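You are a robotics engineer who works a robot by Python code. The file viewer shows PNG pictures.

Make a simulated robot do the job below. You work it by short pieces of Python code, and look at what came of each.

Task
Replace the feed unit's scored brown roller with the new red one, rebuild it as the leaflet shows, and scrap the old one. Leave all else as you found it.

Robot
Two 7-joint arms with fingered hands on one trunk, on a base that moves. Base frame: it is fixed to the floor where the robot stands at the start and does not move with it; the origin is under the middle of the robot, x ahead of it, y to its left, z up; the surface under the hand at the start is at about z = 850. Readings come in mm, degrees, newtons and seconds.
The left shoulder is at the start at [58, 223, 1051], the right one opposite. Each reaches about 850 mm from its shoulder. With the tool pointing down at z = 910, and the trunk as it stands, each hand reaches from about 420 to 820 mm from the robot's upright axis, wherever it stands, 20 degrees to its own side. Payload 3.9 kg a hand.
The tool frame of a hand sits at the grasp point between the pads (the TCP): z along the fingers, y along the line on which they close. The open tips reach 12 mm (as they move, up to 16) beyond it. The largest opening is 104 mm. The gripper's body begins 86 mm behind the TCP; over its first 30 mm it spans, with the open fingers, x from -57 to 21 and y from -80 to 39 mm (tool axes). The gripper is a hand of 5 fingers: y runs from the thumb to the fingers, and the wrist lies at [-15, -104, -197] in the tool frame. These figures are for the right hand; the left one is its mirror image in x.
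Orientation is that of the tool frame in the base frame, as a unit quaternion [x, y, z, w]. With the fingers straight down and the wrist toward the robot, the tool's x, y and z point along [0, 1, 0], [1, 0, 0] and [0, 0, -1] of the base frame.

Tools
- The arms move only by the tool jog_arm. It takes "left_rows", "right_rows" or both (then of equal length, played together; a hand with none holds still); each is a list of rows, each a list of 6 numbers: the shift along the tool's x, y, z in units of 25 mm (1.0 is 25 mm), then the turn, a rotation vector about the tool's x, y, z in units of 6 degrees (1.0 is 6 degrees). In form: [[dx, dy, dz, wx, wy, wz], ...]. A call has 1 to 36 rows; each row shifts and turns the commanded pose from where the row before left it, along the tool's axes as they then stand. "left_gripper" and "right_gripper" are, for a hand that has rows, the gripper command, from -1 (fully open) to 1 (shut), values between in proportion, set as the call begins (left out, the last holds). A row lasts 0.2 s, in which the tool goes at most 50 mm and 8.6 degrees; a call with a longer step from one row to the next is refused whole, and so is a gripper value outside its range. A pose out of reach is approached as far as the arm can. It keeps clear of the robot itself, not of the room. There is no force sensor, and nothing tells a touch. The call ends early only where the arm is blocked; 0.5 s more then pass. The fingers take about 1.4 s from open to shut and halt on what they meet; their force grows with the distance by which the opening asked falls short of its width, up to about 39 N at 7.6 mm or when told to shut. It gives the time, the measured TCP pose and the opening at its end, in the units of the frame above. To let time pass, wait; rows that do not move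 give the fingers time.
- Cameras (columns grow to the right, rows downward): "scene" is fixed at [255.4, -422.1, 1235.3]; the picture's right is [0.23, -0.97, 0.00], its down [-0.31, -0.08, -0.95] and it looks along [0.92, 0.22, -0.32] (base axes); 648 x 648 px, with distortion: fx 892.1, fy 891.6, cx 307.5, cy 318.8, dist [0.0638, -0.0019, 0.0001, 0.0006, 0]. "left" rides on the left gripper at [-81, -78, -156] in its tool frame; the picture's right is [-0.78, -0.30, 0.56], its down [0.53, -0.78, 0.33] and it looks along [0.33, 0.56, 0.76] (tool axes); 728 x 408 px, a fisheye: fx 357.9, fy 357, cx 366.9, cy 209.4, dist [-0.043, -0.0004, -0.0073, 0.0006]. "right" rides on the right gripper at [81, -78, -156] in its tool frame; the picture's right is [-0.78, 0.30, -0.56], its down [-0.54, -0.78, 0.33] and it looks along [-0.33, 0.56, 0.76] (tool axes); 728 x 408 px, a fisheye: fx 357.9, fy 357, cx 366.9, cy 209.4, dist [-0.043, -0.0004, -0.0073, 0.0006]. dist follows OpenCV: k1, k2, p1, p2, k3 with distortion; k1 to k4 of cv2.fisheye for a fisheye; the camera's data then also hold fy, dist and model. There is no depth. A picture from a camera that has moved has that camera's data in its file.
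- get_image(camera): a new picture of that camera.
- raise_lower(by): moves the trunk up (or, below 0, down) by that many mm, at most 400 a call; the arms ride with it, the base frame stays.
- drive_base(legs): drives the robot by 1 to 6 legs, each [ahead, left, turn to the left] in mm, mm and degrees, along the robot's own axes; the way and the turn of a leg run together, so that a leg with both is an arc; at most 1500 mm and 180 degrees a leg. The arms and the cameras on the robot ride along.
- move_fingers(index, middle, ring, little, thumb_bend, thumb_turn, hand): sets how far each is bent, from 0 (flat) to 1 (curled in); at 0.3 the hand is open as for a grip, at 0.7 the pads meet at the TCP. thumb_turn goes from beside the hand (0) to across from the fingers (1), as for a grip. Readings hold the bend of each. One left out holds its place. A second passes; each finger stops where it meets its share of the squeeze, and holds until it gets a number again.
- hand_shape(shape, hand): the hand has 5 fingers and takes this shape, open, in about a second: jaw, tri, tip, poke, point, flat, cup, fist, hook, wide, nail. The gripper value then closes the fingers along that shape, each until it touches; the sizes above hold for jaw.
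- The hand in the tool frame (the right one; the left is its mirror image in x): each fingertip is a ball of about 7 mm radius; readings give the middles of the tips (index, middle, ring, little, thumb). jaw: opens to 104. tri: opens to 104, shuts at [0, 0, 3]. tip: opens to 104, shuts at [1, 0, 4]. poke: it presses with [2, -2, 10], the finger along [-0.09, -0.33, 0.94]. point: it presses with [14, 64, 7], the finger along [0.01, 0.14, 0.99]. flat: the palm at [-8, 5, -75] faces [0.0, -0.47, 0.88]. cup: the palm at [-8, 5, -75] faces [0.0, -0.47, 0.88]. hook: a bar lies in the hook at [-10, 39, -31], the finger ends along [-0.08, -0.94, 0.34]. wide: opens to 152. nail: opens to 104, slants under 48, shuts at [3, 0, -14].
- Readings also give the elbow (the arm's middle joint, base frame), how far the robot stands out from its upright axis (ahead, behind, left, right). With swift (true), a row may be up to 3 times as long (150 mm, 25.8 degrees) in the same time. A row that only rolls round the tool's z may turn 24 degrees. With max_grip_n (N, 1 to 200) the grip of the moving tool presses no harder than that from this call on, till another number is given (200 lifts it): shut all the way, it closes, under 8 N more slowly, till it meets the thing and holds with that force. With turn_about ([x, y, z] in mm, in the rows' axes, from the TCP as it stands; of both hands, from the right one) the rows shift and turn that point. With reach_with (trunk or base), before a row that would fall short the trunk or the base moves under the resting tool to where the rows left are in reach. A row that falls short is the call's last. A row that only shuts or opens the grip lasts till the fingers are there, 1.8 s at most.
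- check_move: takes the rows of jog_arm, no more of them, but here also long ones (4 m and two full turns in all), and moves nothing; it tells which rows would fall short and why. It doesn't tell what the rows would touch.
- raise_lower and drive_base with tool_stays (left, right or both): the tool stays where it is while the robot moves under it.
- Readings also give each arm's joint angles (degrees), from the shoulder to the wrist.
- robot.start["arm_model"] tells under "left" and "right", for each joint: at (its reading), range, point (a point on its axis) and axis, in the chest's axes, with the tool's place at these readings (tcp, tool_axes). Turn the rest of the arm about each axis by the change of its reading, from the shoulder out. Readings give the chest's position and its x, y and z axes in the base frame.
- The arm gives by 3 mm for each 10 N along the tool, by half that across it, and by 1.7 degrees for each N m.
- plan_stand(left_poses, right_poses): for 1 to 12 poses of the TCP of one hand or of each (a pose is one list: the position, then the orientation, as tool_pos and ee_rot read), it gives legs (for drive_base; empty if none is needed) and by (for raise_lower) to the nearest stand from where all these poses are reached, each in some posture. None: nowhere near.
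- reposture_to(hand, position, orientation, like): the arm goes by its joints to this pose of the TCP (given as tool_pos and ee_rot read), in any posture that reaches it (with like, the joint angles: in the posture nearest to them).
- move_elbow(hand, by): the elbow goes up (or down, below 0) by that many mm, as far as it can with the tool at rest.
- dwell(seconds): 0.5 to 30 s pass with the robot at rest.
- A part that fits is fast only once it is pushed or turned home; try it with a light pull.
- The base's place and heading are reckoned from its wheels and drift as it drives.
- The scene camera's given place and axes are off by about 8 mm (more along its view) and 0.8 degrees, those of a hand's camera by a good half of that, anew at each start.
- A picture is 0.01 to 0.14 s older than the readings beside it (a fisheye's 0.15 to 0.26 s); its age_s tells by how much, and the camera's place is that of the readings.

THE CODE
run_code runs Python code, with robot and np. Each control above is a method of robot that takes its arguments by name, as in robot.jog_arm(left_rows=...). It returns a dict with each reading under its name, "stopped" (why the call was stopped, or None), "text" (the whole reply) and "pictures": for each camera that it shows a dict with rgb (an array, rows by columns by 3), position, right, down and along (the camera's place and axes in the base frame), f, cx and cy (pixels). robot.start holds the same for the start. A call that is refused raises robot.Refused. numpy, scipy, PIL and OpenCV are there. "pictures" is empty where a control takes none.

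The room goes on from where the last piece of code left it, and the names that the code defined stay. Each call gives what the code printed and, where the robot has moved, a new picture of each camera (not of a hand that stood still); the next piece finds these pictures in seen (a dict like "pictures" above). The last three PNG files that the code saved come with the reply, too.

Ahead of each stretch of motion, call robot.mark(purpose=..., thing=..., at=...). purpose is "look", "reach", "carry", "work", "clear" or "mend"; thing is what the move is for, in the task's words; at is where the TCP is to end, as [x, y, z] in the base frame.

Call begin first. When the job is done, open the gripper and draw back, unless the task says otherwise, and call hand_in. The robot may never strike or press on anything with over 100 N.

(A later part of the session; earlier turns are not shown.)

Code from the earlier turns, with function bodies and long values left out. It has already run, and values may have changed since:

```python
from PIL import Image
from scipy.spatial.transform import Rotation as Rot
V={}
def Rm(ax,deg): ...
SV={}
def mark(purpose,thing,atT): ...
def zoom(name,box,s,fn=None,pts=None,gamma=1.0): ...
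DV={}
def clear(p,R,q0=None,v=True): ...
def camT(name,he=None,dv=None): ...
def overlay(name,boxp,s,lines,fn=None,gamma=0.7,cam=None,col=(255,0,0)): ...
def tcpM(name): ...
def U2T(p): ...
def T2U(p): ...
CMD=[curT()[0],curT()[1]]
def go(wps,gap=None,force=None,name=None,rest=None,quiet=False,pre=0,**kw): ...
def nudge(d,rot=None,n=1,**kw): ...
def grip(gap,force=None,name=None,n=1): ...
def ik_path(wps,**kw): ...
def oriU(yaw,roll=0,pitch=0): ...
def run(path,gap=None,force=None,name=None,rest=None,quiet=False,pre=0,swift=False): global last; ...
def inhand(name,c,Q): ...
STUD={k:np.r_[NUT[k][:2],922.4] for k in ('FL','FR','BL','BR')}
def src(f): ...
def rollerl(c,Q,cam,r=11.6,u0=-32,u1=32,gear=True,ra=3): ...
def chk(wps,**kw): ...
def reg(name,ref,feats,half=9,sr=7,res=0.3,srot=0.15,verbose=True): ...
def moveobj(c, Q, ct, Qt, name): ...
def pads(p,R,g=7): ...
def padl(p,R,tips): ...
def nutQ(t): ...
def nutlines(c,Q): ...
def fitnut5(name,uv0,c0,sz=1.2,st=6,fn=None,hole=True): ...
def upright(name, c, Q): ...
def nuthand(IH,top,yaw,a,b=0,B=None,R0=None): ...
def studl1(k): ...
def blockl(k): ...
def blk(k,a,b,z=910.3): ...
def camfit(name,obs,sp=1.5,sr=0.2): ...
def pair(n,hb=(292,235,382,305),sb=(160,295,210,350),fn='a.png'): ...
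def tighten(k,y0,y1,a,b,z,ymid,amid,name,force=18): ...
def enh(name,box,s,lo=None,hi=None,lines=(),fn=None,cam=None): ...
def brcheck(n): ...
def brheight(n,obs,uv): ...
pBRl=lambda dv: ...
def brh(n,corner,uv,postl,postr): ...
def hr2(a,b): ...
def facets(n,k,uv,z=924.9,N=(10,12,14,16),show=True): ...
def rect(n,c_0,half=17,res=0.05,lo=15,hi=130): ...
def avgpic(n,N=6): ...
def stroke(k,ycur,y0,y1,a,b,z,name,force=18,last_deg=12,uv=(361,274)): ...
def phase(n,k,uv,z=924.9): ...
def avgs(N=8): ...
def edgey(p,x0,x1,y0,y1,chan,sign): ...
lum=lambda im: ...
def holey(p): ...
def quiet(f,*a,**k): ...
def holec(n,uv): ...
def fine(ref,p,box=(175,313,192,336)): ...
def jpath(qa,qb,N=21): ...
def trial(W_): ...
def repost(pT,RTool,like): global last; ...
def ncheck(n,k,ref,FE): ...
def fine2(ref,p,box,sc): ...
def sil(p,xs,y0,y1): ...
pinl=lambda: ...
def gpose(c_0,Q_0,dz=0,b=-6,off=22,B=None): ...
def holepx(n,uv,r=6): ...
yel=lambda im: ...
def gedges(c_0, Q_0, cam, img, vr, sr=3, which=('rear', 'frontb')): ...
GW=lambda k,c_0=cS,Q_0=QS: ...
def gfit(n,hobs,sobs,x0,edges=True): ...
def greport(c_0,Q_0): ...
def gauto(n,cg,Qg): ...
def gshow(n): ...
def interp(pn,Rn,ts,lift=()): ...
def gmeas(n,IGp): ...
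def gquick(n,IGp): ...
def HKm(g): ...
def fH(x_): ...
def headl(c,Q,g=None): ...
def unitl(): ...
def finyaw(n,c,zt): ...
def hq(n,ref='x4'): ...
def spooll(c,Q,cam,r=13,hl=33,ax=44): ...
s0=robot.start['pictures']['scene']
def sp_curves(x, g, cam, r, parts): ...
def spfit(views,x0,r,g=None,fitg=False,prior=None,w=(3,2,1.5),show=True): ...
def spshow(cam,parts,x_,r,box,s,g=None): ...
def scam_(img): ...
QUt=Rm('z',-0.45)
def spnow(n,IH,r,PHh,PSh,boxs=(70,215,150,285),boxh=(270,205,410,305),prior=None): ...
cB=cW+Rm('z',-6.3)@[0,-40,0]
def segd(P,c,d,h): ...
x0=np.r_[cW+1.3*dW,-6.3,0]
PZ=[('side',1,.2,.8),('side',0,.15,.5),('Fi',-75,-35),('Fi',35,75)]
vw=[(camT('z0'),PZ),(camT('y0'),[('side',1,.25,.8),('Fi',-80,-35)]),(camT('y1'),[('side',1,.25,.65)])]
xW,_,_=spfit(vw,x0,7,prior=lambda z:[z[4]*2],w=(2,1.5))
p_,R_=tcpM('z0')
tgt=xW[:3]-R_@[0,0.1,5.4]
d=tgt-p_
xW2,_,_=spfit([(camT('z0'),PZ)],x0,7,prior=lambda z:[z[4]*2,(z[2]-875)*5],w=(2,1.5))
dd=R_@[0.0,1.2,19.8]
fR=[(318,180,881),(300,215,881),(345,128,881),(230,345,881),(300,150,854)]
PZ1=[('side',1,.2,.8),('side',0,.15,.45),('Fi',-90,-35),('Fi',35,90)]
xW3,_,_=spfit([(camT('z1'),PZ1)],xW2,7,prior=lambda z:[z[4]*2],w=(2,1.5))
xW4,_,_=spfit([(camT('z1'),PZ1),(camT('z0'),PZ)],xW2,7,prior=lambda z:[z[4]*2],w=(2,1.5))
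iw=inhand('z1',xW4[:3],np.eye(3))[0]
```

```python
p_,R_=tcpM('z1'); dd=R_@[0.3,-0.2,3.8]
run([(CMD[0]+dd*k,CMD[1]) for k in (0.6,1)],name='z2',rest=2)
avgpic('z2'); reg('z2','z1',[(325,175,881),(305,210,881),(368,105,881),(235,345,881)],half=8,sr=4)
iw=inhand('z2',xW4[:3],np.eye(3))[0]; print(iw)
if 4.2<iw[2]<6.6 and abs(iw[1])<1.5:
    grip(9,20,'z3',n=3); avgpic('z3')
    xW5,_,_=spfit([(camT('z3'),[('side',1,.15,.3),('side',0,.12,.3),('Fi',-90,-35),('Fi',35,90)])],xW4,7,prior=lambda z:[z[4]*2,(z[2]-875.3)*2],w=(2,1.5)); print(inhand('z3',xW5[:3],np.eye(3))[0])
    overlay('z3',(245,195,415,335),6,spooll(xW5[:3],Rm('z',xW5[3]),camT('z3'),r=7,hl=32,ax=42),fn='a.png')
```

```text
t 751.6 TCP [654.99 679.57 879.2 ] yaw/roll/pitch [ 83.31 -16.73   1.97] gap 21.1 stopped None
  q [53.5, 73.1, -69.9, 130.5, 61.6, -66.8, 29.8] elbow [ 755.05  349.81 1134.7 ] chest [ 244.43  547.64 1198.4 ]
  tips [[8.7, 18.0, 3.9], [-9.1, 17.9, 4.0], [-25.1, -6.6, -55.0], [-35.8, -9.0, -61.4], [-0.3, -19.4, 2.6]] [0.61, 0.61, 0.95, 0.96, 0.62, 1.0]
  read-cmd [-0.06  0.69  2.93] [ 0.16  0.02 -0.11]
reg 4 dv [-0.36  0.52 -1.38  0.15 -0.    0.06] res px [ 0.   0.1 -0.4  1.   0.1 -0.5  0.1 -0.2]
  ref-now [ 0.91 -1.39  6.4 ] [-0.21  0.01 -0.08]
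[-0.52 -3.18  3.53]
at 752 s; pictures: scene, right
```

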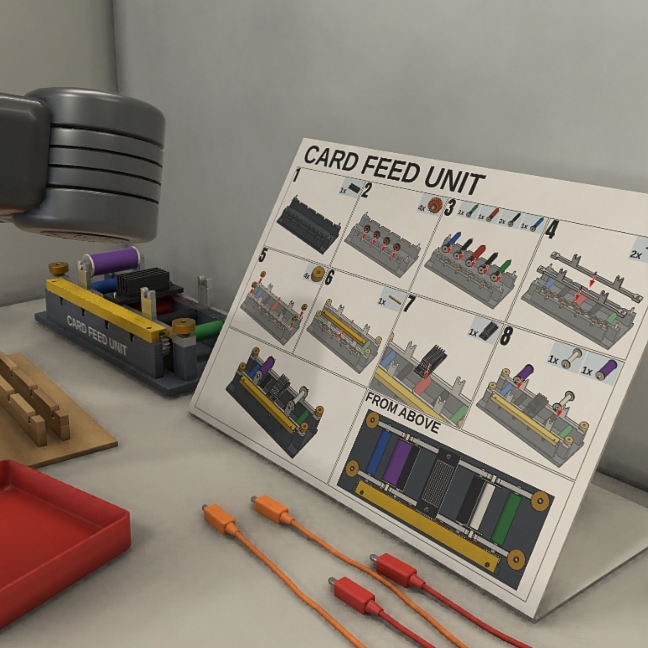

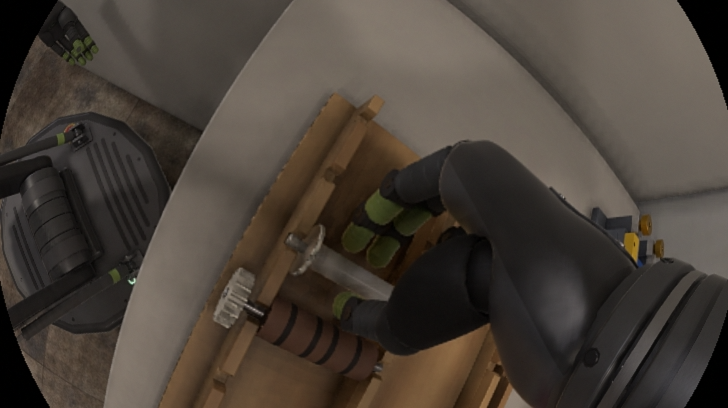

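```python
fR2=[(325,175,881),(368,105,881),(336,97,854),(262,305,881),(217,378,881),(235,295,888),(290,322,886),(345,352,886),(372,368,878),(478,378,881)]
DV.pop('z1',None)
print(reg('z1','z0',[(318,180,881),(352,121,881),(320,112,854),(258,305,881),(213,370,881),(230,297,888),(280,325,886),(335,350,886),(357,365,878),(478,368,881)],half=8,sr=4))
print(reg('z2','z1',fR2,half=8,sr=4))
xW4,_,_=spfit([(camT('z1'),PZ1),(camT('z0'),PZ),(camT('z2'),PZ1)],xW2,7,prior=lambda z:[z[4]*2],w=(2,1.5))
for n in ('z1','z2'): print(n,tcpM(n)[0],inhand(n,xW4[:3],np.eye(3))[0])
xW3,_,_=spfit([(camT('z2'),PZ1)],xW4,7,prior=lambda z:[z[4]*2],w=(2,1.5)); print(inhand('z2',xW3[:3],np.eye(3))[0])
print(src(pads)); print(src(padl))
overlay('z2',(245,195,415,335),6,spooll(xW4[:3],Rm('z',-6.2),camT('z2'),r=7,hl=32,ax=42),fn='a.png');
```

```text
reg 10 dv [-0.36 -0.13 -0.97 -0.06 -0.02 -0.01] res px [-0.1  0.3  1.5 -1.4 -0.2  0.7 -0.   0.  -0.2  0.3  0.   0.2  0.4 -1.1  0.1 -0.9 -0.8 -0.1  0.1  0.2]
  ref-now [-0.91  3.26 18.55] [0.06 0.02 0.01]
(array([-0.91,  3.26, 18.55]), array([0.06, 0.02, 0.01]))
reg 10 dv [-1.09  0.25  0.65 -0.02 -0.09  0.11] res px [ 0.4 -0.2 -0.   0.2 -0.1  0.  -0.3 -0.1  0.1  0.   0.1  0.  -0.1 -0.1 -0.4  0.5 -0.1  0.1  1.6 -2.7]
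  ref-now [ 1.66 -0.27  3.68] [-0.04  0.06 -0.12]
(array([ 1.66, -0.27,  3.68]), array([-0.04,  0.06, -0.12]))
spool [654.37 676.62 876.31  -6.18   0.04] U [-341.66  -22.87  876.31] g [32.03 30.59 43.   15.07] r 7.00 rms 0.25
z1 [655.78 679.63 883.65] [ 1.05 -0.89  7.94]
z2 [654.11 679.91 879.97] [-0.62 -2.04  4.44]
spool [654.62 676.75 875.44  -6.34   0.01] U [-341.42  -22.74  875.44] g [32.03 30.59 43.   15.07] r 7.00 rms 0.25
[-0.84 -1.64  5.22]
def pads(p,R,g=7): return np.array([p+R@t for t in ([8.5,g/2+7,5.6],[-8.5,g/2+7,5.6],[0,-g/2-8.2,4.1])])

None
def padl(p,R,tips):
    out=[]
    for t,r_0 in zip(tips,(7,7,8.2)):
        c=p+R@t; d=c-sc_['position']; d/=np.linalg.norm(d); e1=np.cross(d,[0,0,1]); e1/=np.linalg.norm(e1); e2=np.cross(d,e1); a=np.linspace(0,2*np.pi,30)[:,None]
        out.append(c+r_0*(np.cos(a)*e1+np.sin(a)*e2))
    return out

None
at 752 s; pictures: a.png
```

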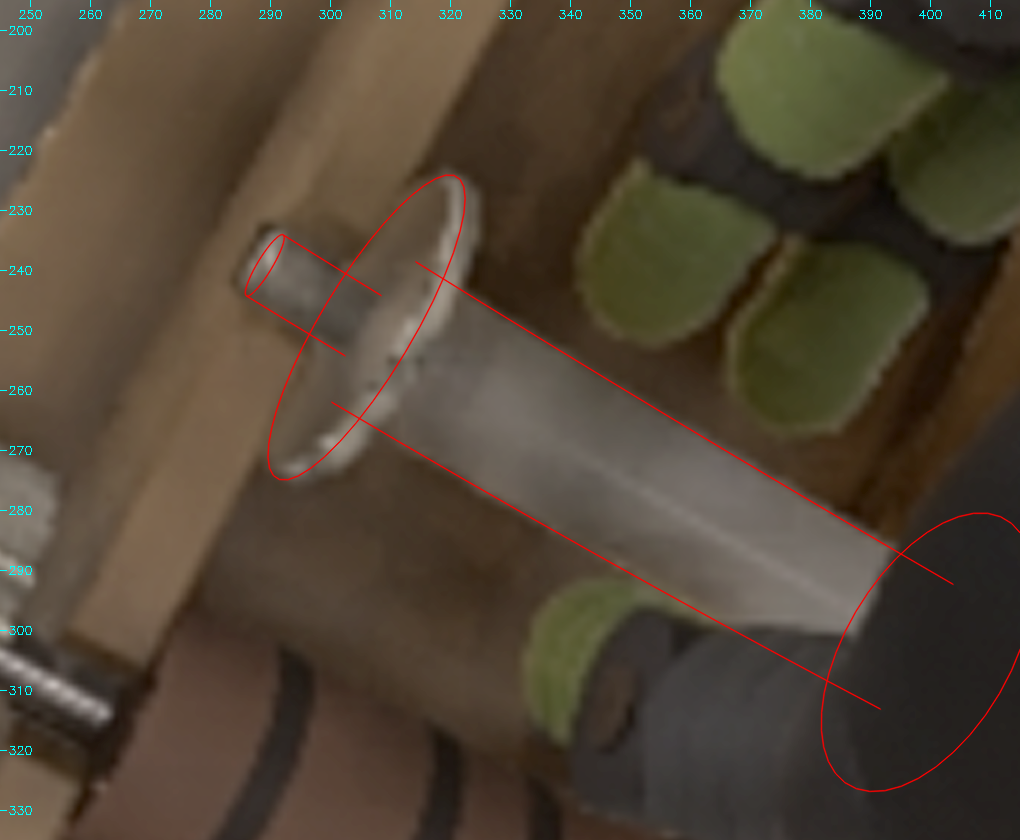

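```python
grip(9,20,'z3',n=3); avgpic('z3')
DV['z3']=DV['z2'].copy(); reg('z3','z2',fR2[:9],half=8,sr=4)
PZ3=[('side',1,.15,.3),('side',0,.12,.3),('Fi',-90,-35),('Fi',35,90)]
xW5,_,_=spfit([(camT('z3'),PZ3)],xW4,7,prior=lambda z:[z[4]*2,(z[2]-875.8)*2],w=(2,1.5)); print(inhand('z3',xW5[:3],np.eye(3))[0])
overlay('z3',(245,195,415,335),6,spooll(xW5[:3],Rm('z',xW5[3]),camT('z3'),r=7,hl=32,ax=42),fn='a.png');
```

```text
t 753.2 TCP [653.54 679.54 877.5 ] yaw/roll/pitch [ 83.14 -16.88   2.08] gap 11.8 stopped None
  q [53.5, 73.2, -69.9, 130.5, 61.7, -66.9, 29.8] elbow [ 753.68  350.56 1135.  ] chest [ 244.39  547.   1198.4 ]
  tips [[9.1, 10.4, 3.0], [-8.9, 11.5, 3.1], [-25.4, -6.2, -63.6], [-35.6, -6.6, -68.6], [-0.3, -12.1, 2.5]] [0.68, 0.68, 1.0, 1.0, 0.65, 1.0]
  read-cmd [-1.5   0.66  1.23] [ 0.01  0.08 -0.26]
  skip (235, 295, 888) 0.8
reg 8 dv [ 0.58 -1.3   1.56 -0.06 -0.06  0.22] res px [-0.1  0.2 -0.1 -0.  -0.  -0.1  0.   0.1 -0.1 -0.1  0.1 -0.1  0.1 -0.1  0.2  0.1]
  ref-now [-0.12  1.54  0.84] [ 0.19 -0.09  0.04]
spool [654.47 677.28 875.77  -6.24   0.03] U [-341.56  -22.2   875.77] g [32.03 30.59 43.   15.07] r 7.00 rms 0.15
[-0.36 -0.02  3.51]
at 753 s; pictures: scene, right, a.png
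```

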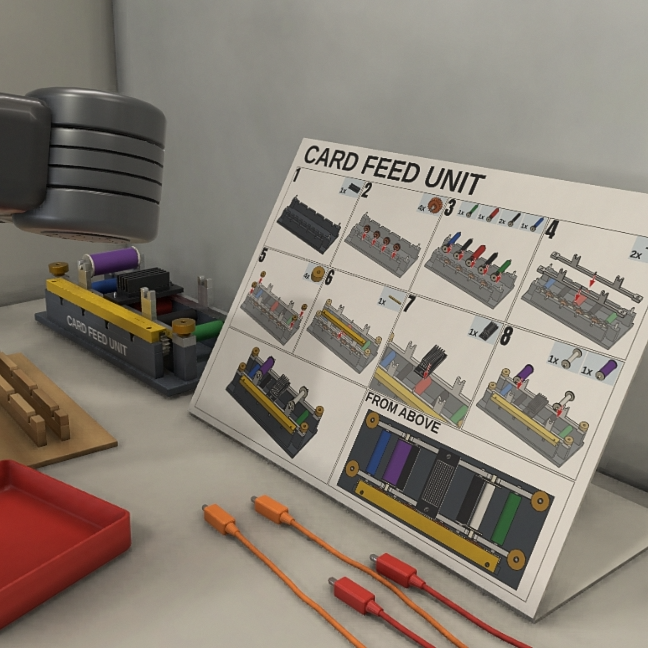

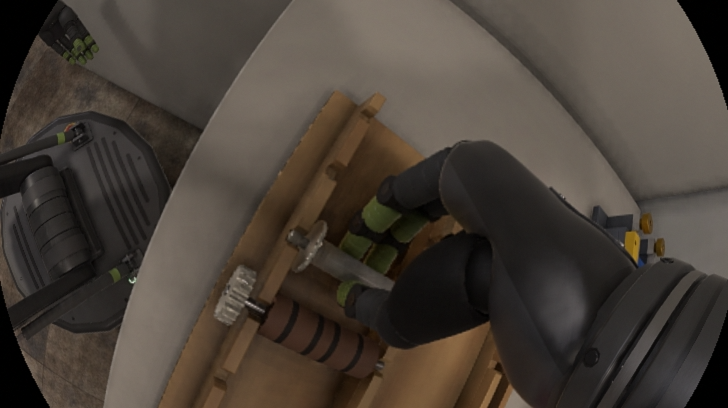

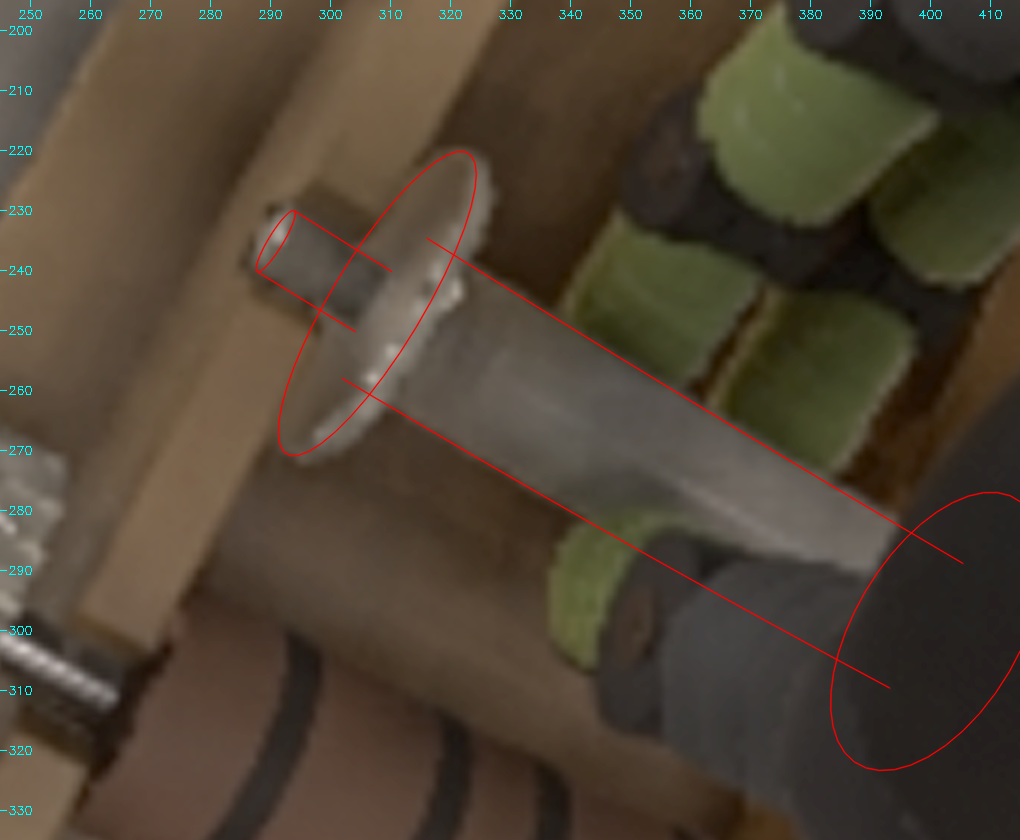

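```python
IW=inhand('z3',xW5[:3],Rm('z',xW5[3]))
cWt=U2T([0,-75,936.3])
mark('carry','white spool',cWt+[0,1,4])
go([(CMD[0]+[0,0,40],None)],name='z4',rest=2,step=20,startstep=5)
avgpic('z4')
p_,R_=tcpM('z4'); c=p_+R_@IW[0]
PW4=[('side',1,.15,.3),('side',0,.12,.3),('Fi',-90,-35),('Fi',35,90),('Fo',-150,-95),('Fo',95,150)]
x4_,_,_=spfit([(camT('z4'),PW4)],np.r_[c,xW5[3],0],7,w=(3,2,1.5)); print(inhand('z4',x4_[:3],np.eye(3))[0])
overlay('z4',(245,195,415,335),6,spooll(c,R_@IW[1],camT('z4'),r=7,hl=32,ax=42),fn='a.png');
```

```text
t 754.9 TCP [654.58 680.5  917.8 ] yaw/roll/pitch [ 83.27 -16.79   2.2 ] gap 10.1 stopped None
  q [57.7, 74.2, -66.3, 132.4, 68.1, -71.6, 29.0] elbow [ 754.94  349.98 1145.9 ] chest [ 244.49  547.56 1198.4 ]
  tips [[8.6, 10.8, 3.8], [-8.9, 12.4, 2.4], [-24.7, -5.0, -66.1], [-36.9, -5.0, -71.3], [0.0, -12.5, 3.2]] [0.67, 0.67, 1.0, 1.0, 0.66, 1.0]
  read-cmd [-0.47  1.63  1.53] [ 0.1   0.24 -0.14]
spool [655.44 680.03 910.82  -6.07   2.19] U [-340.62  -19.45  910.82] g [32.03 30.59 43.   15.07] r 7.00 rms 0.21
[-0.94  1.67  6.78]
at 755 s; pictures: scene, right, a.png
```

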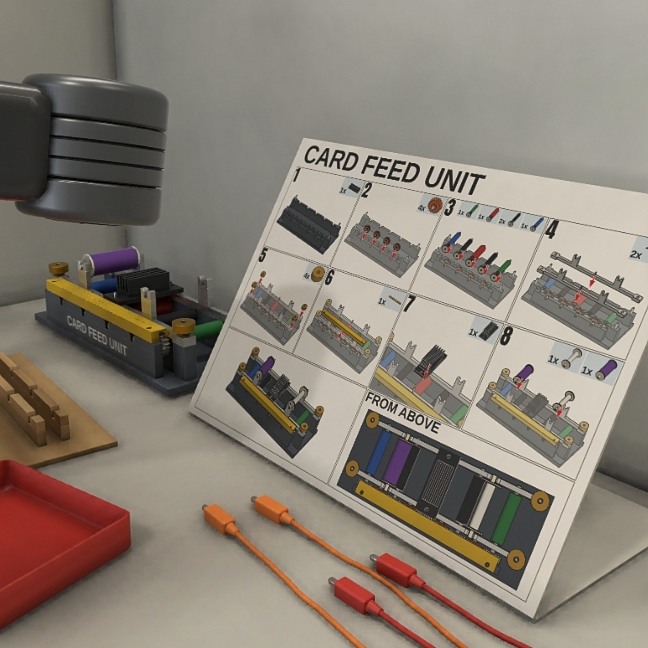

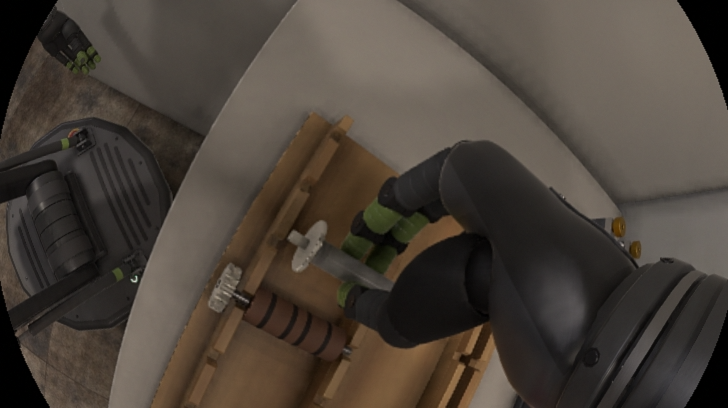

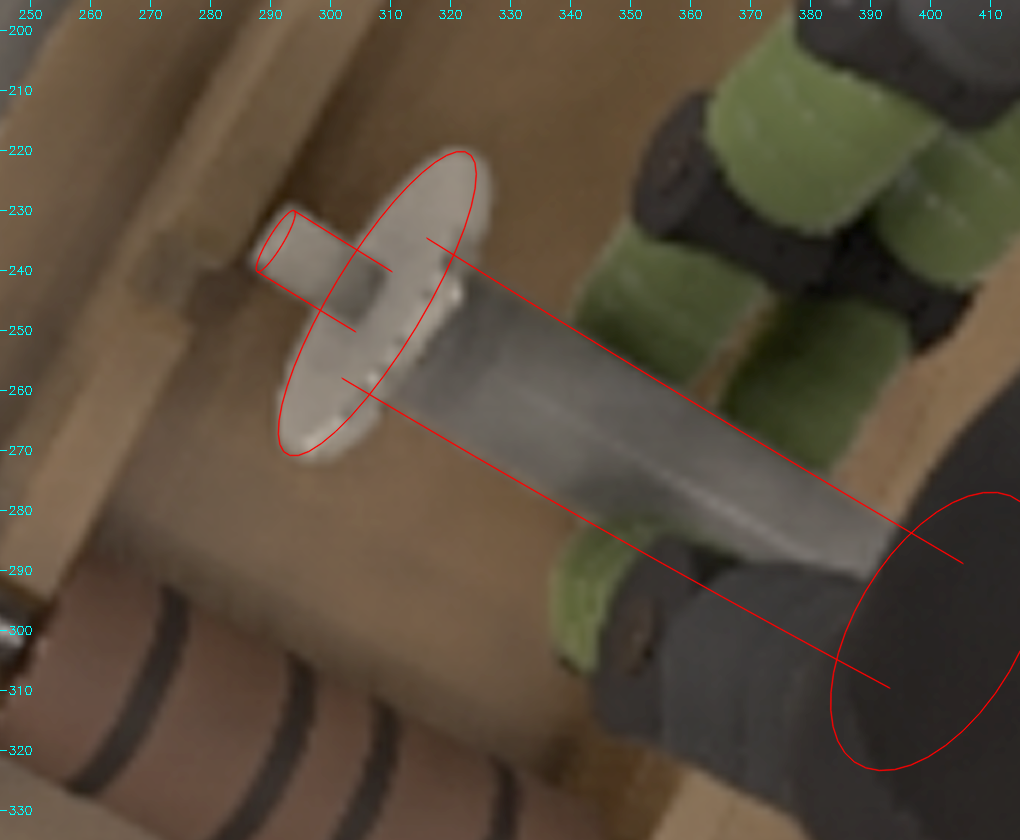

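```python
RWt=oriU(90,-17); 
pT=cWt+[0,0,28]-RWt@IW[0]-np.array([0.5,-1.5,1.5])
print(pT,Rot.from_matrix(RWt@IW[1]).as_euler('ZYX',degrees=True))
W=[(CMD[0]+[40,0,40],None),((850,660,990),oriU(88,-17)),(pT+[-15,6,26],RWt),(pT,RWt)]
ik_path(W); chk(W)
q_=clear(pT+[0,0,-28],RWt,[60,60,-55,60,100,-80,-40])
q_=clear(pT,RWt,q_)
print(V['w1'][0].keys())
```

```text
[994.76 624.36 966.15] [-0.35 -0.02  0.05]
13 rows; leaflet 78 wall 53 ikerr 0.0 end q [ 71.  66. -58.  55.  90. -83. -48.] elbow [ 770.  399. 1156.]
13 every row is in reach
right fingertips at the last pose, as now bent (base frame): [[1171.0, -45.0, 961.0], [1186.0, -54.0, 962.0], [1201.0, -60.0, 1033.0], [1212.0, -66.0, 1037.0], [1165.0, -67.0, 969.0]]
p [994.76 624.36 938.15] q [ 67.  65. -56.  55.  90. -80. -50.] err 0.0 elb [ 768.  399. 1144.] leaf hand 66 arm 66 wall 53
Traceback (most recent call last):
  File "code405", line 7, in <module>
    q_=clear(pT,RWt,q_)
  File "code19", line 11, in clear
    c,r=chest_now(); q,e,pts=ik('right',p,R,q0 or last['right_joint angles'],c,r)
                                            ^^^^^^^^^^^^^^^^^^^^^^^^^^^^^^^^
ValueError: The truth value of an array with more than one element is ambiguous. Use a.any() or a.all()
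at 755 s; pictures: scene
```

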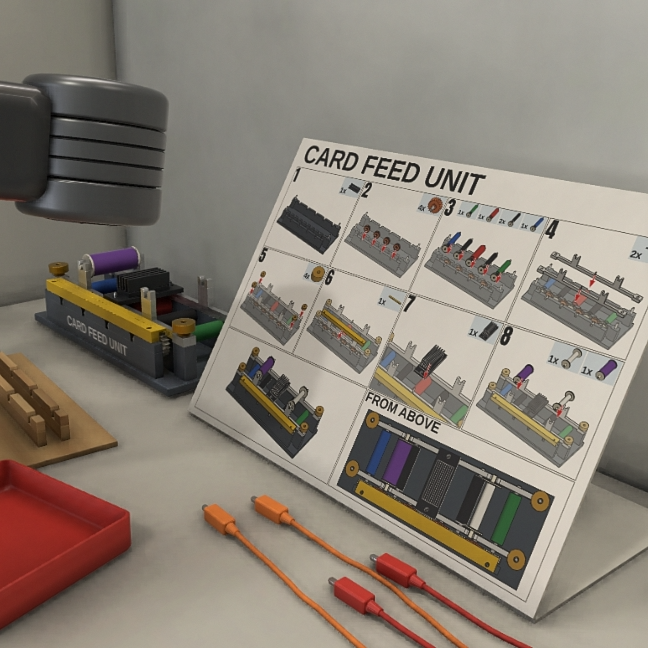

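```python
PSw=[('side',0,.15,.85),('side',1,.15,.8),('Fi',-90,-35),('Fi',35,70),('Bo',-90,80),('Fo',-140,-90)]
xWs,_,_=spfit([(scam_(s0),PSw),(camT('w1'),[('side',1,.15,.8),('side',0,.12,.8),('Fi',-90,-35),('Fi',35,90)])],np.r_[cWt,-0.45,0],7,w=(2,1.5),prior=lambda z:[(z[3]+0.45)*2,z[4]*2])
go(W,name='z5',rest=5,endstep=6)
avgpic('z5'); SV['z5']=avgs(6)
Image.fromarray(np.hstack([zoom('z5',(265,200,375,300),7,gamma=0.7),zoom(SV['z5'],(125,235,225,335),7,gamma=0.7)])).save('b.png')
```

```text
spool [995.78 621.01 936.79  -0.52   0.14] U [  0.17 -75.79 936.79] g [32.03 30.59 43.   15.07] r 7.00 rms 0.34
t 759.1 TCP [993.59 623.27 967.7 ] yaw/roll/pitch [ 89.45 -16.99   0.05] gap 9.4 stopped None
  q [69.8, 66.2, -56.2, 56.8, 89.8, -83.2, -47.8] elbow [ 768.59  398.4  1156.6 ] chest [ 244.69  545.87 1201.7 ]
  tips [[9.8, 10.2, 3.6], [-7.7, 12.3, 4.6], [-24.7, -5.0, -66.1], [-36.9, -5.0, -71.3], [0.2, -13.1, 3.1]] [0.67, 0.66, 1.0, 1.0, 0.66, 1.0]
  read-cmd [-1.16 -1.08  1.55] [ 0.01 -0.11 -0.07]
at 759 s; pictures: scene, right, b.png
```

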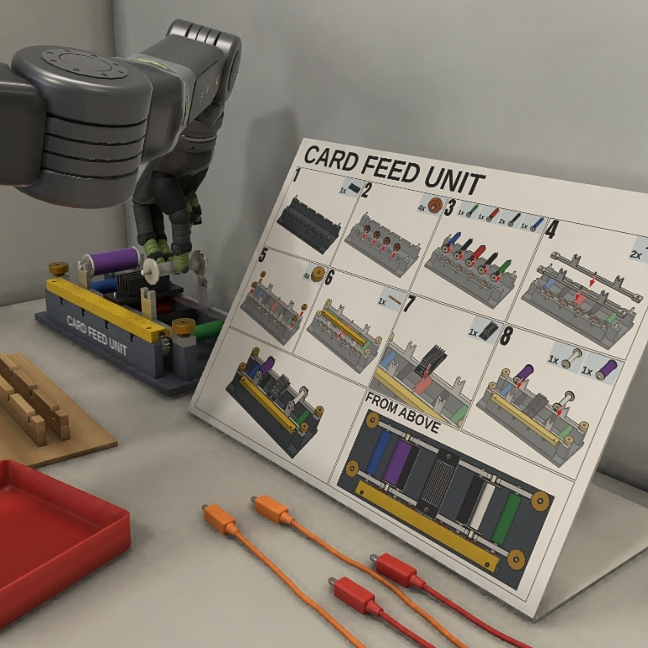

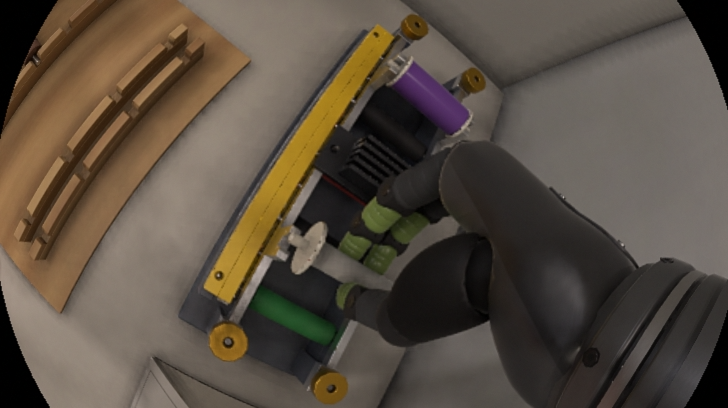

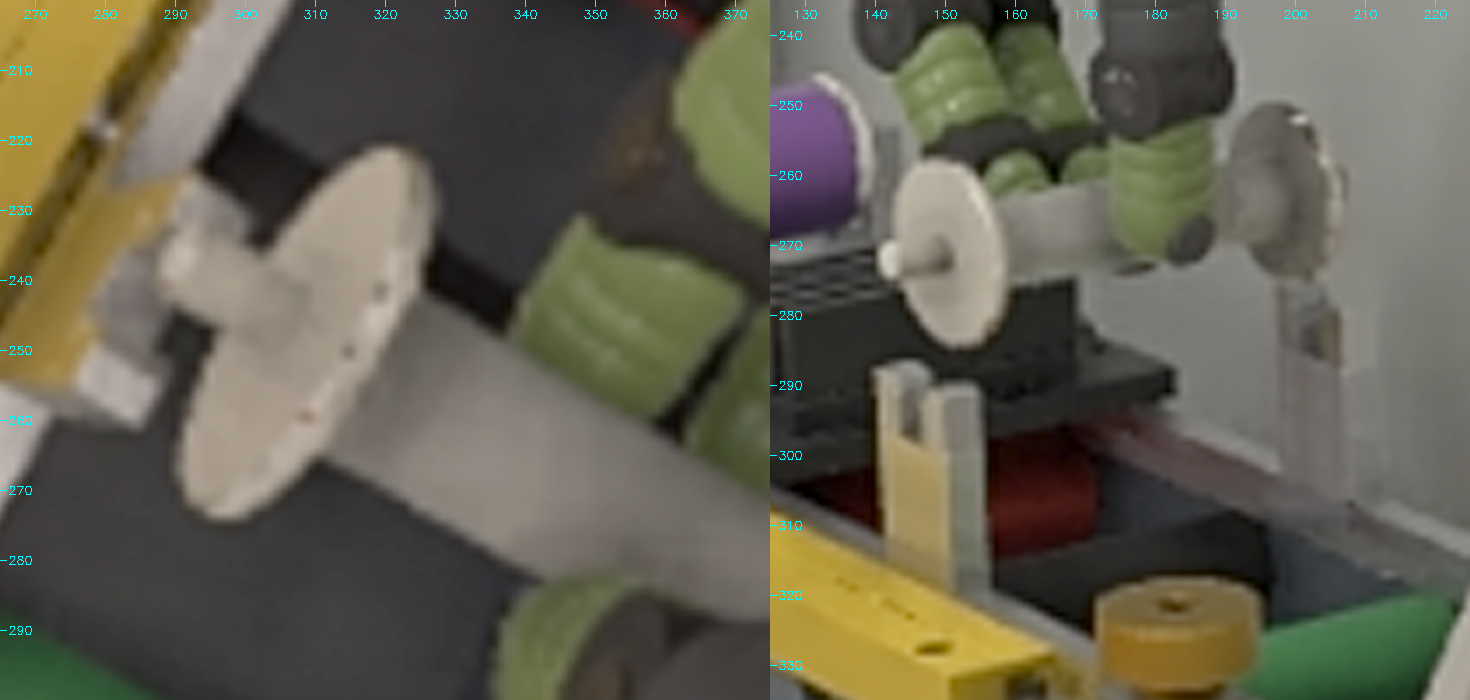

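```python
fW=[tuple(np.r_[STUD[k][:2],924.9])+(0,) for k in STUD]+[tuple(U2T([-38,0,916]))+(0,)]
reg('z5','w1',fW,half=9,sr=5)
PHw=[('side',0,.12,.33),('side',1,.15,.5),('Fi',-90,-35),('Fi',35,90),('Fo',-150,-95),('Fo',95,150)]
PSw=[('side',0,.15,.4),('side',1,.15,.4),('Fi',-90,90),('Fo',-160,-90),('Fo',90,160),('Bi',-150,-90),('Bo',-80,80)]
cS_,QS_=spnow('z5',IW,7,PHw,PSw,boxs=(135,240,215,310))
print(T2U(xWs[:3]))
```

```text
skip (np.float64(1032.86001853011), np.float64(551.5075946879122), np.float64(924.9), 0) 0.5
reg 4 dv [ 0.73  0.57  0.75 -0.02  0.    0.02] res px [ 0.2  0.3  0.1  0.1 -0.  -0.1 -0.2 -0.2]
  ref-now [  3.39  -3.07 -25.91] [ 1.82 -0.31  0.3 ]
pred [994.67 622.75 965.09  -0.4   -0.13] [ -0.95 -74.06 965.09]
spool [995.13 622.93 962.18   0.81   2.4 ] U [ -0.49 -73.88 962.18] g [32.03 30.59 43.   15.07] r 7.00 rms 0.37
ends U [-38.45 -74.71 963.77] [ 37.47 -73.04 960.59]
[  0.17 -75.79 936.79]
at 759 s; pictures: a.png
```

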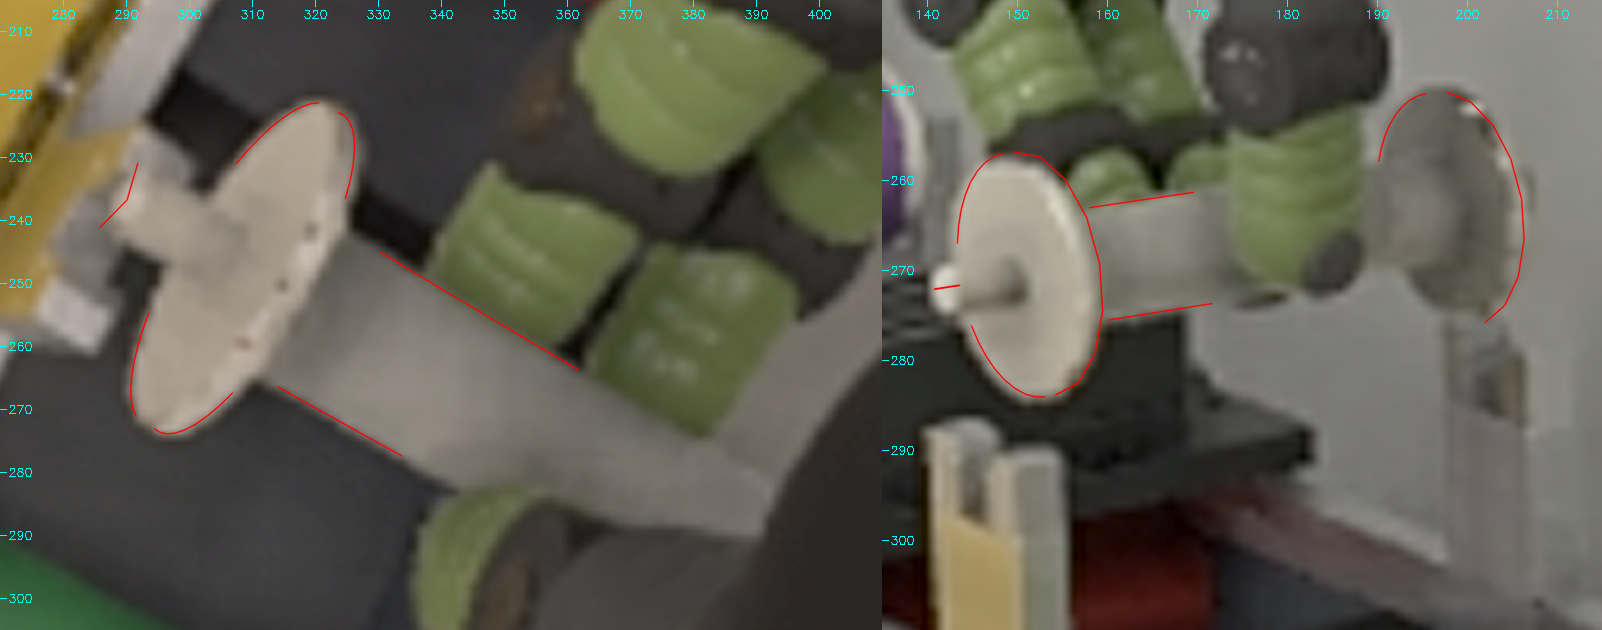

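```python
IW=inhand('z5',cS_,QS_)
cWt=U2T([0,-75.4,936.5])
p,R=moveobj(cS_,QS_,cWt+[0,0,12.8],QUt@Rm('y',0.3),'z5'); d=p-CMD[0]; print(d)
path=[(CMD[0]+d*[0.7,0.7,0.03],Rot.from_rotvec(0.6*Rot.from_matrix(R@CMD[1].T).as_rotvec()).as_matrix()@CMD[1]),(CMD[0]+d*[1,1,0.12],R),(CMD[0]+d*[1,1,0.4],R),(CMD[0]+d*[1,1,0.75],R),(p,R)]
run(path,name='z6',rest=3)
avgpic('z6'); SV['z6']=avgs(6)
reg('z6','z5',fW,half=9,sr=5)
PSw=[('side',0,.15,.4),('side',1,.15,.4),('Fi',-90,60),('Fo',-160,-90),('Bi',-150,-90),('Bo',-80,60)]
cS_,QS_=spnow('z6',IW,7,PHw,PSw,boxs=(135,250,215,320))
```

```text
[  0.27  -1.51 -12.91]
t 761.2 TCP [993.89 622.14 953.9 ] yaw/roll/pitch [ 88.15 -16.85  -1.05] gap 8.6 stopped None
  q [67.2, 67.5, -56.1, 59.4, 89.5, -79.8, -46.1] elbow [ 767.75  388.06 1156.1 ] chest [ 244.61  545.81 1201.7 ]
  tips [[9.8, 10.2, 3.6], [-8.1, 10.8, 4.2], [-24.5, -4.9, -64.3], [-37.7, -5.2, -69.0], [0.4, -11.6, 2.9]] [0.67, 0.67, 1.0, 1.0, 0.66, 1.0]
  read-cmd [-1.13 -0.71  0.66] [ 0.16  0.51 -0.06]
reg 5 dv [ 1.02 -0.18  2.01 -0.06 -0.03  0.07] res px [-0.   0.  -0.1 -0.  -0.2 -0.2  0.   0.1  0.3  0.1]
  ref-now [-0.64  1.92 12.52] [-0.11  1.5   1.19]
pred [995.92 621.   949.68  -0.38   0.89] [  0.31 -75.8  949.68]
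spool [995.49 620.73 949.87  -1.98   0.37] U [ -0.11 -76.08 949.87] g [32.03 30.59 43.   15.07] r 7.00 rms 0.32
ends U [-38.1  -75.06 950.12] [ 37.87 -77.09 949.63]
at 761 s; pictures: scene, right, a.png
```

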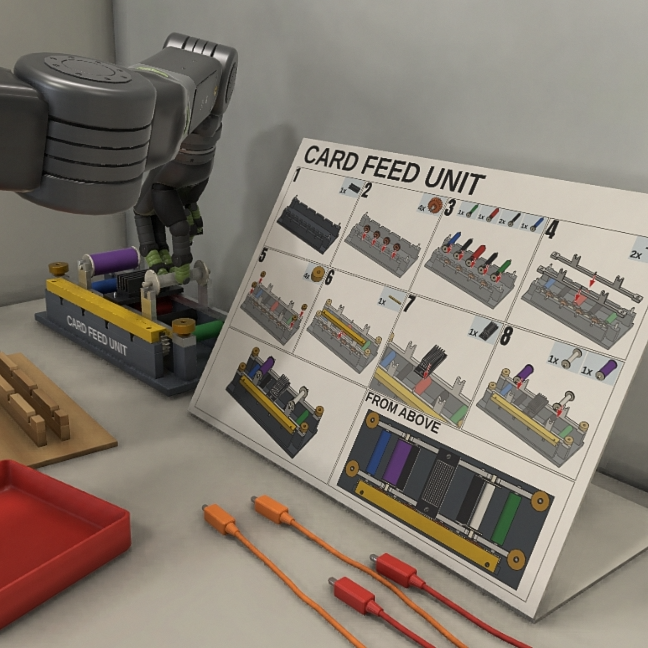

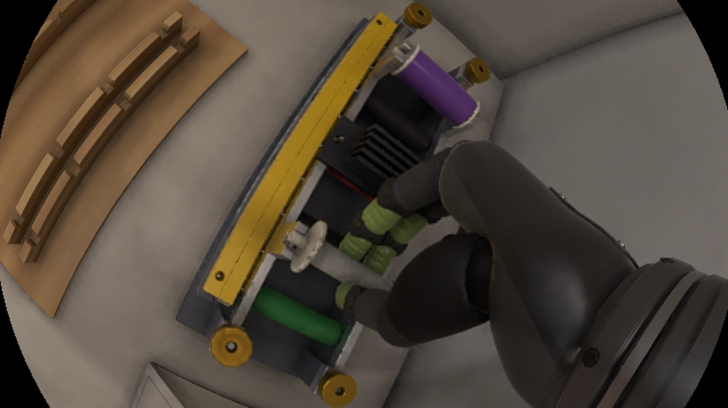

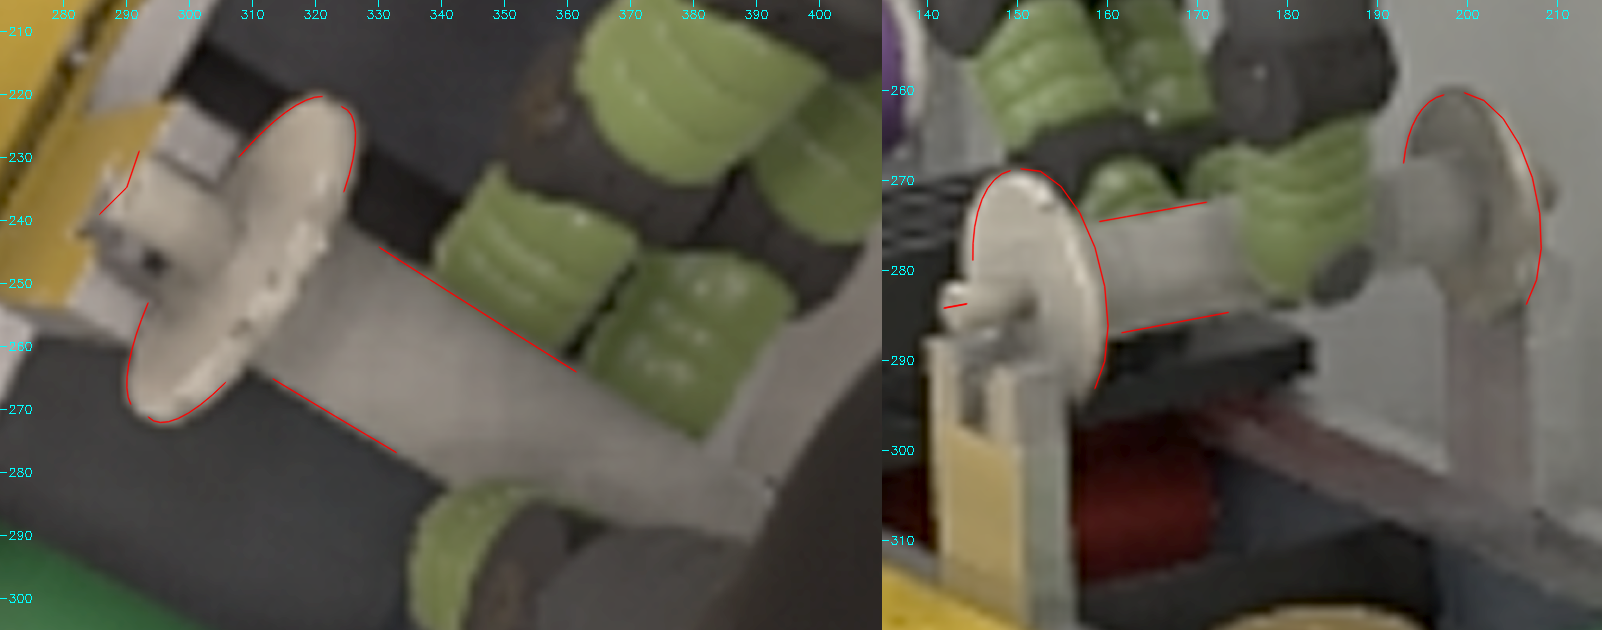

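```python
IW=inhand('z6',cS_,QS_)
R=Rm('z',1.3)@CMD[1]
run([(CMD[0]+np.array(d),R) for d in ([0,0.6,-0.8],[0,0.6,-2.5],[0,0.6,-5],[0,0.6,-8])],name='z7',rest=2)
avgpic('z7'); SV['z7']=avgs(6)
reg('z7','z5',fW,half=9,sr=5)
PHw=[('side',0,.12,.33),('side',1,.15,.5),('Fi',-90,-35),('Fi',35,90),('Fo',-115,-90),('Fo',90,115)]
cS_,QS_=spnow('z7',IW,7,PHw,PSw,boxs=(135,250,215,320))
```

```text
t 763.0 TCP [994.58 622.38 946.9 ] yaw/roll/pitch [ 89.25 -17.14  -1.79] gap 9.3 stopped None
  q [69.7, 68.1, -61.2, 59.4, 91.7, -78.1, -47.2] elbow [ 769.54  388.82 1155.6 ] chest [ 244.71  547.59 1198.2 ]
  tips [[8.3, 12.6, 4.5], [-8.6, 11.9, 4.3], [-25.0, -6.4, -62.4], [-35.7, -7.3, -67.9], [-0.4, -12.4, 3.3]] [0.66, 0.66, 1.0, 1.0, 0.66, 1.0]
  read-cmd [-0.45 -1.07  1.66] [-0.16  0.09 -0.31]
reg 5 dv [ 1.01 -0.86  1.44  0.02 -0.05  0.03] res px [-0.3 -0.6  0.  -0.2  0.   0.1 -0.1  0.1  0.4  0.3]
  ref-now [-1.4   2.18 20.02] [0.1  1.94 0.18]
pred [996.32 620.45 942.38  -0.98  -0.08] [  0.72 -76.35 942.38]
spool [996.32 620.68 942.09  -0.62  -0.3 ] U [  0.72 -76.11 942.09] g [32.03 30.59 43.   15.07] r 7.00 rms 0.31
ends U [-37.28 -76.   941.89] [ 38.72 -76.23 942.28]
at 763 s; pictures: scene, right, a.png
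```

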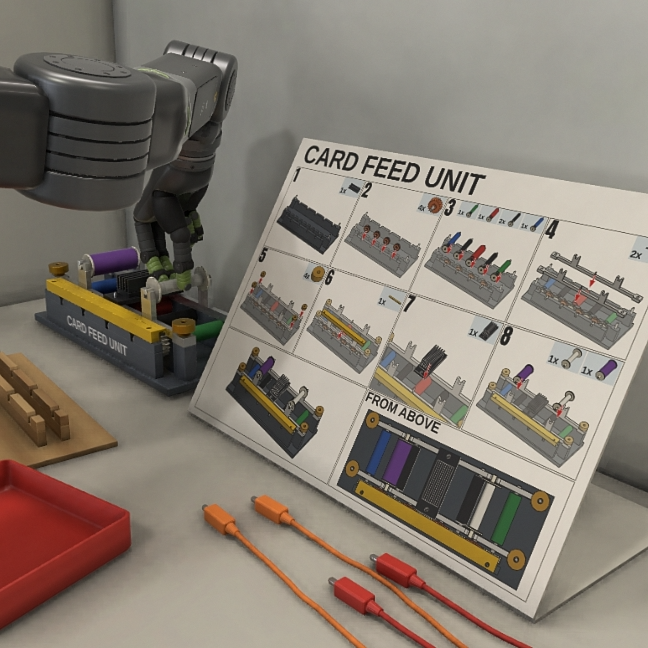

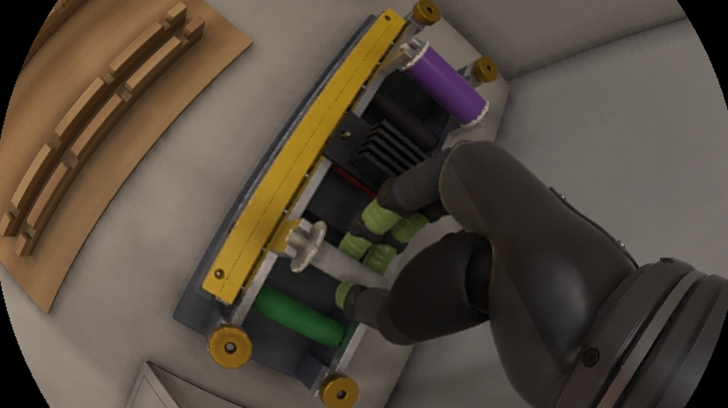

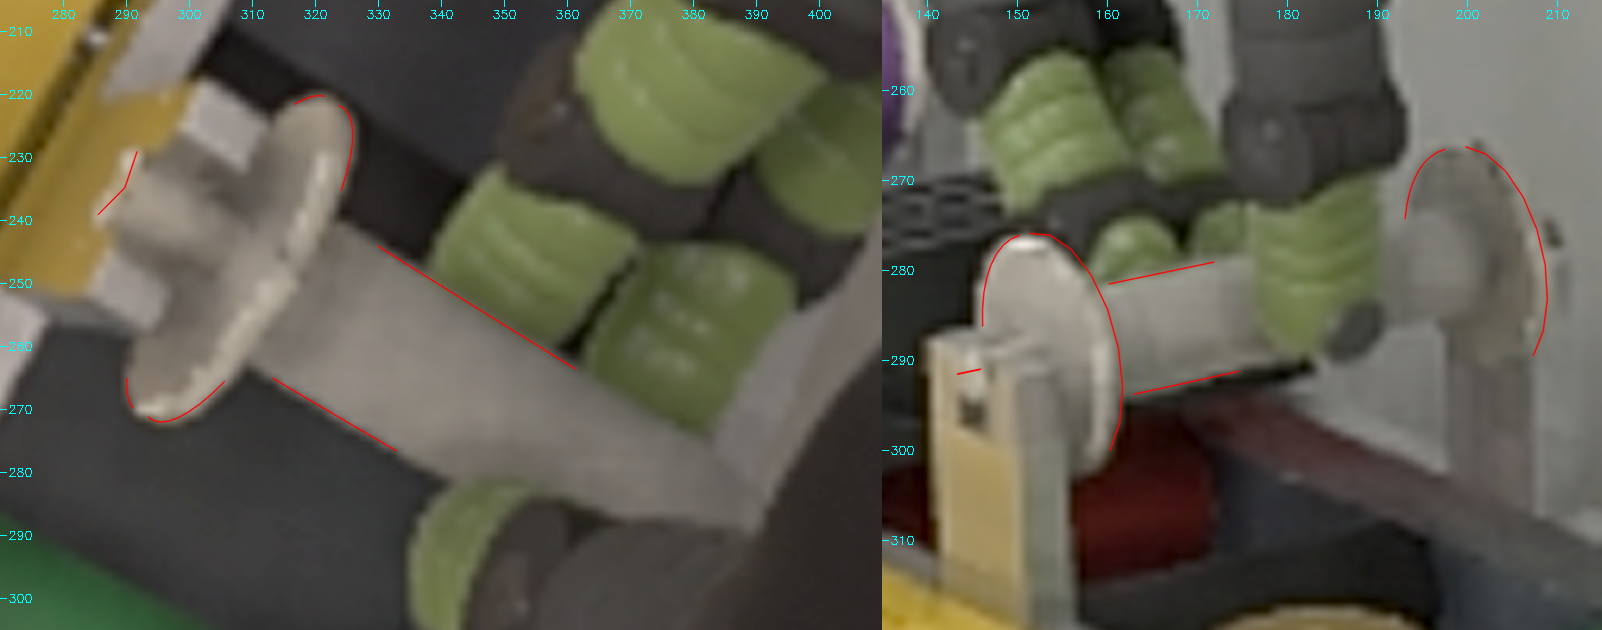

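```python
nudge([-0.3,0.5,-5.6],n=3,name='z8',rest=2)
avgpic('z8'); SV['z8']=avgs(6)
reg('z8','z5',fW,half=9,sr=5)
cS_,QS_=spnow('z8',IW,7,PHw,PSw,boxs=(135,250,215,320))
Image.fromarray(np.hstack([zoom(s,(135,262,215,317),10,gamma=0.7) for s in (s0,SV['z8'])])).save('b.png')
```

```text
t 764.5 TCP [995.6  624.07 941.9 ] yaw/roll/pitch [ 89.25 -17.14  -1.79] gap 9.8 stopped None
  q [69.1, 67.8, -61.2, 59.1, 91.8, -77.4, -47.3] elbow [ 769.15  393.05 1151.3 ] chest [ 244.68  547.45 1198.2 ]
  tips [[8.2, 11.4, 4.6], [-9.2, 11.7, 3.8], [-25.2, -5.4, -64.7], [-37.1, -5.6, -69.5], [-0.4, -12.4, 3.3]] [0.67, 0.67, 1.0, 1.0, 0.66, 1.0]
  read-cmd [0.87 0.12 2.26] [-0.16  0.09 -0.31]
  skip (np.float64(959.5399814698901), np.float64(842.0924053120877), np.float64(924.9), 0) 0.6
  skip (np.float64(1032.86001853011), np.float64(551.5075946879122), np.float64(924.9), 0) 0.51
reg 3 dv [ 0.04 -0.81  0.95 -0.01  0.   -0.08] res px [-0.   0.   0.   0.1  0.  -0. ]
  ref-now [-1.36  0.69 25.59] [0.13 1.89 0.29]
pred [996.26 621.94 936.81  -1.08  -0.03] [  0.65 -74.86 936.81]
spool [996.86 621.86 936.61  -0.83   0.78] U [  1.25 -74.93 936.61] g [32.03 30.59 43.   15.07] r 7.00 rms 0.32
ends U [-36.74 -74.68 937.13] [ 39.25 -75.18 936.09]
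at 765 s; pictures: scene, right, a.png, b.png
```

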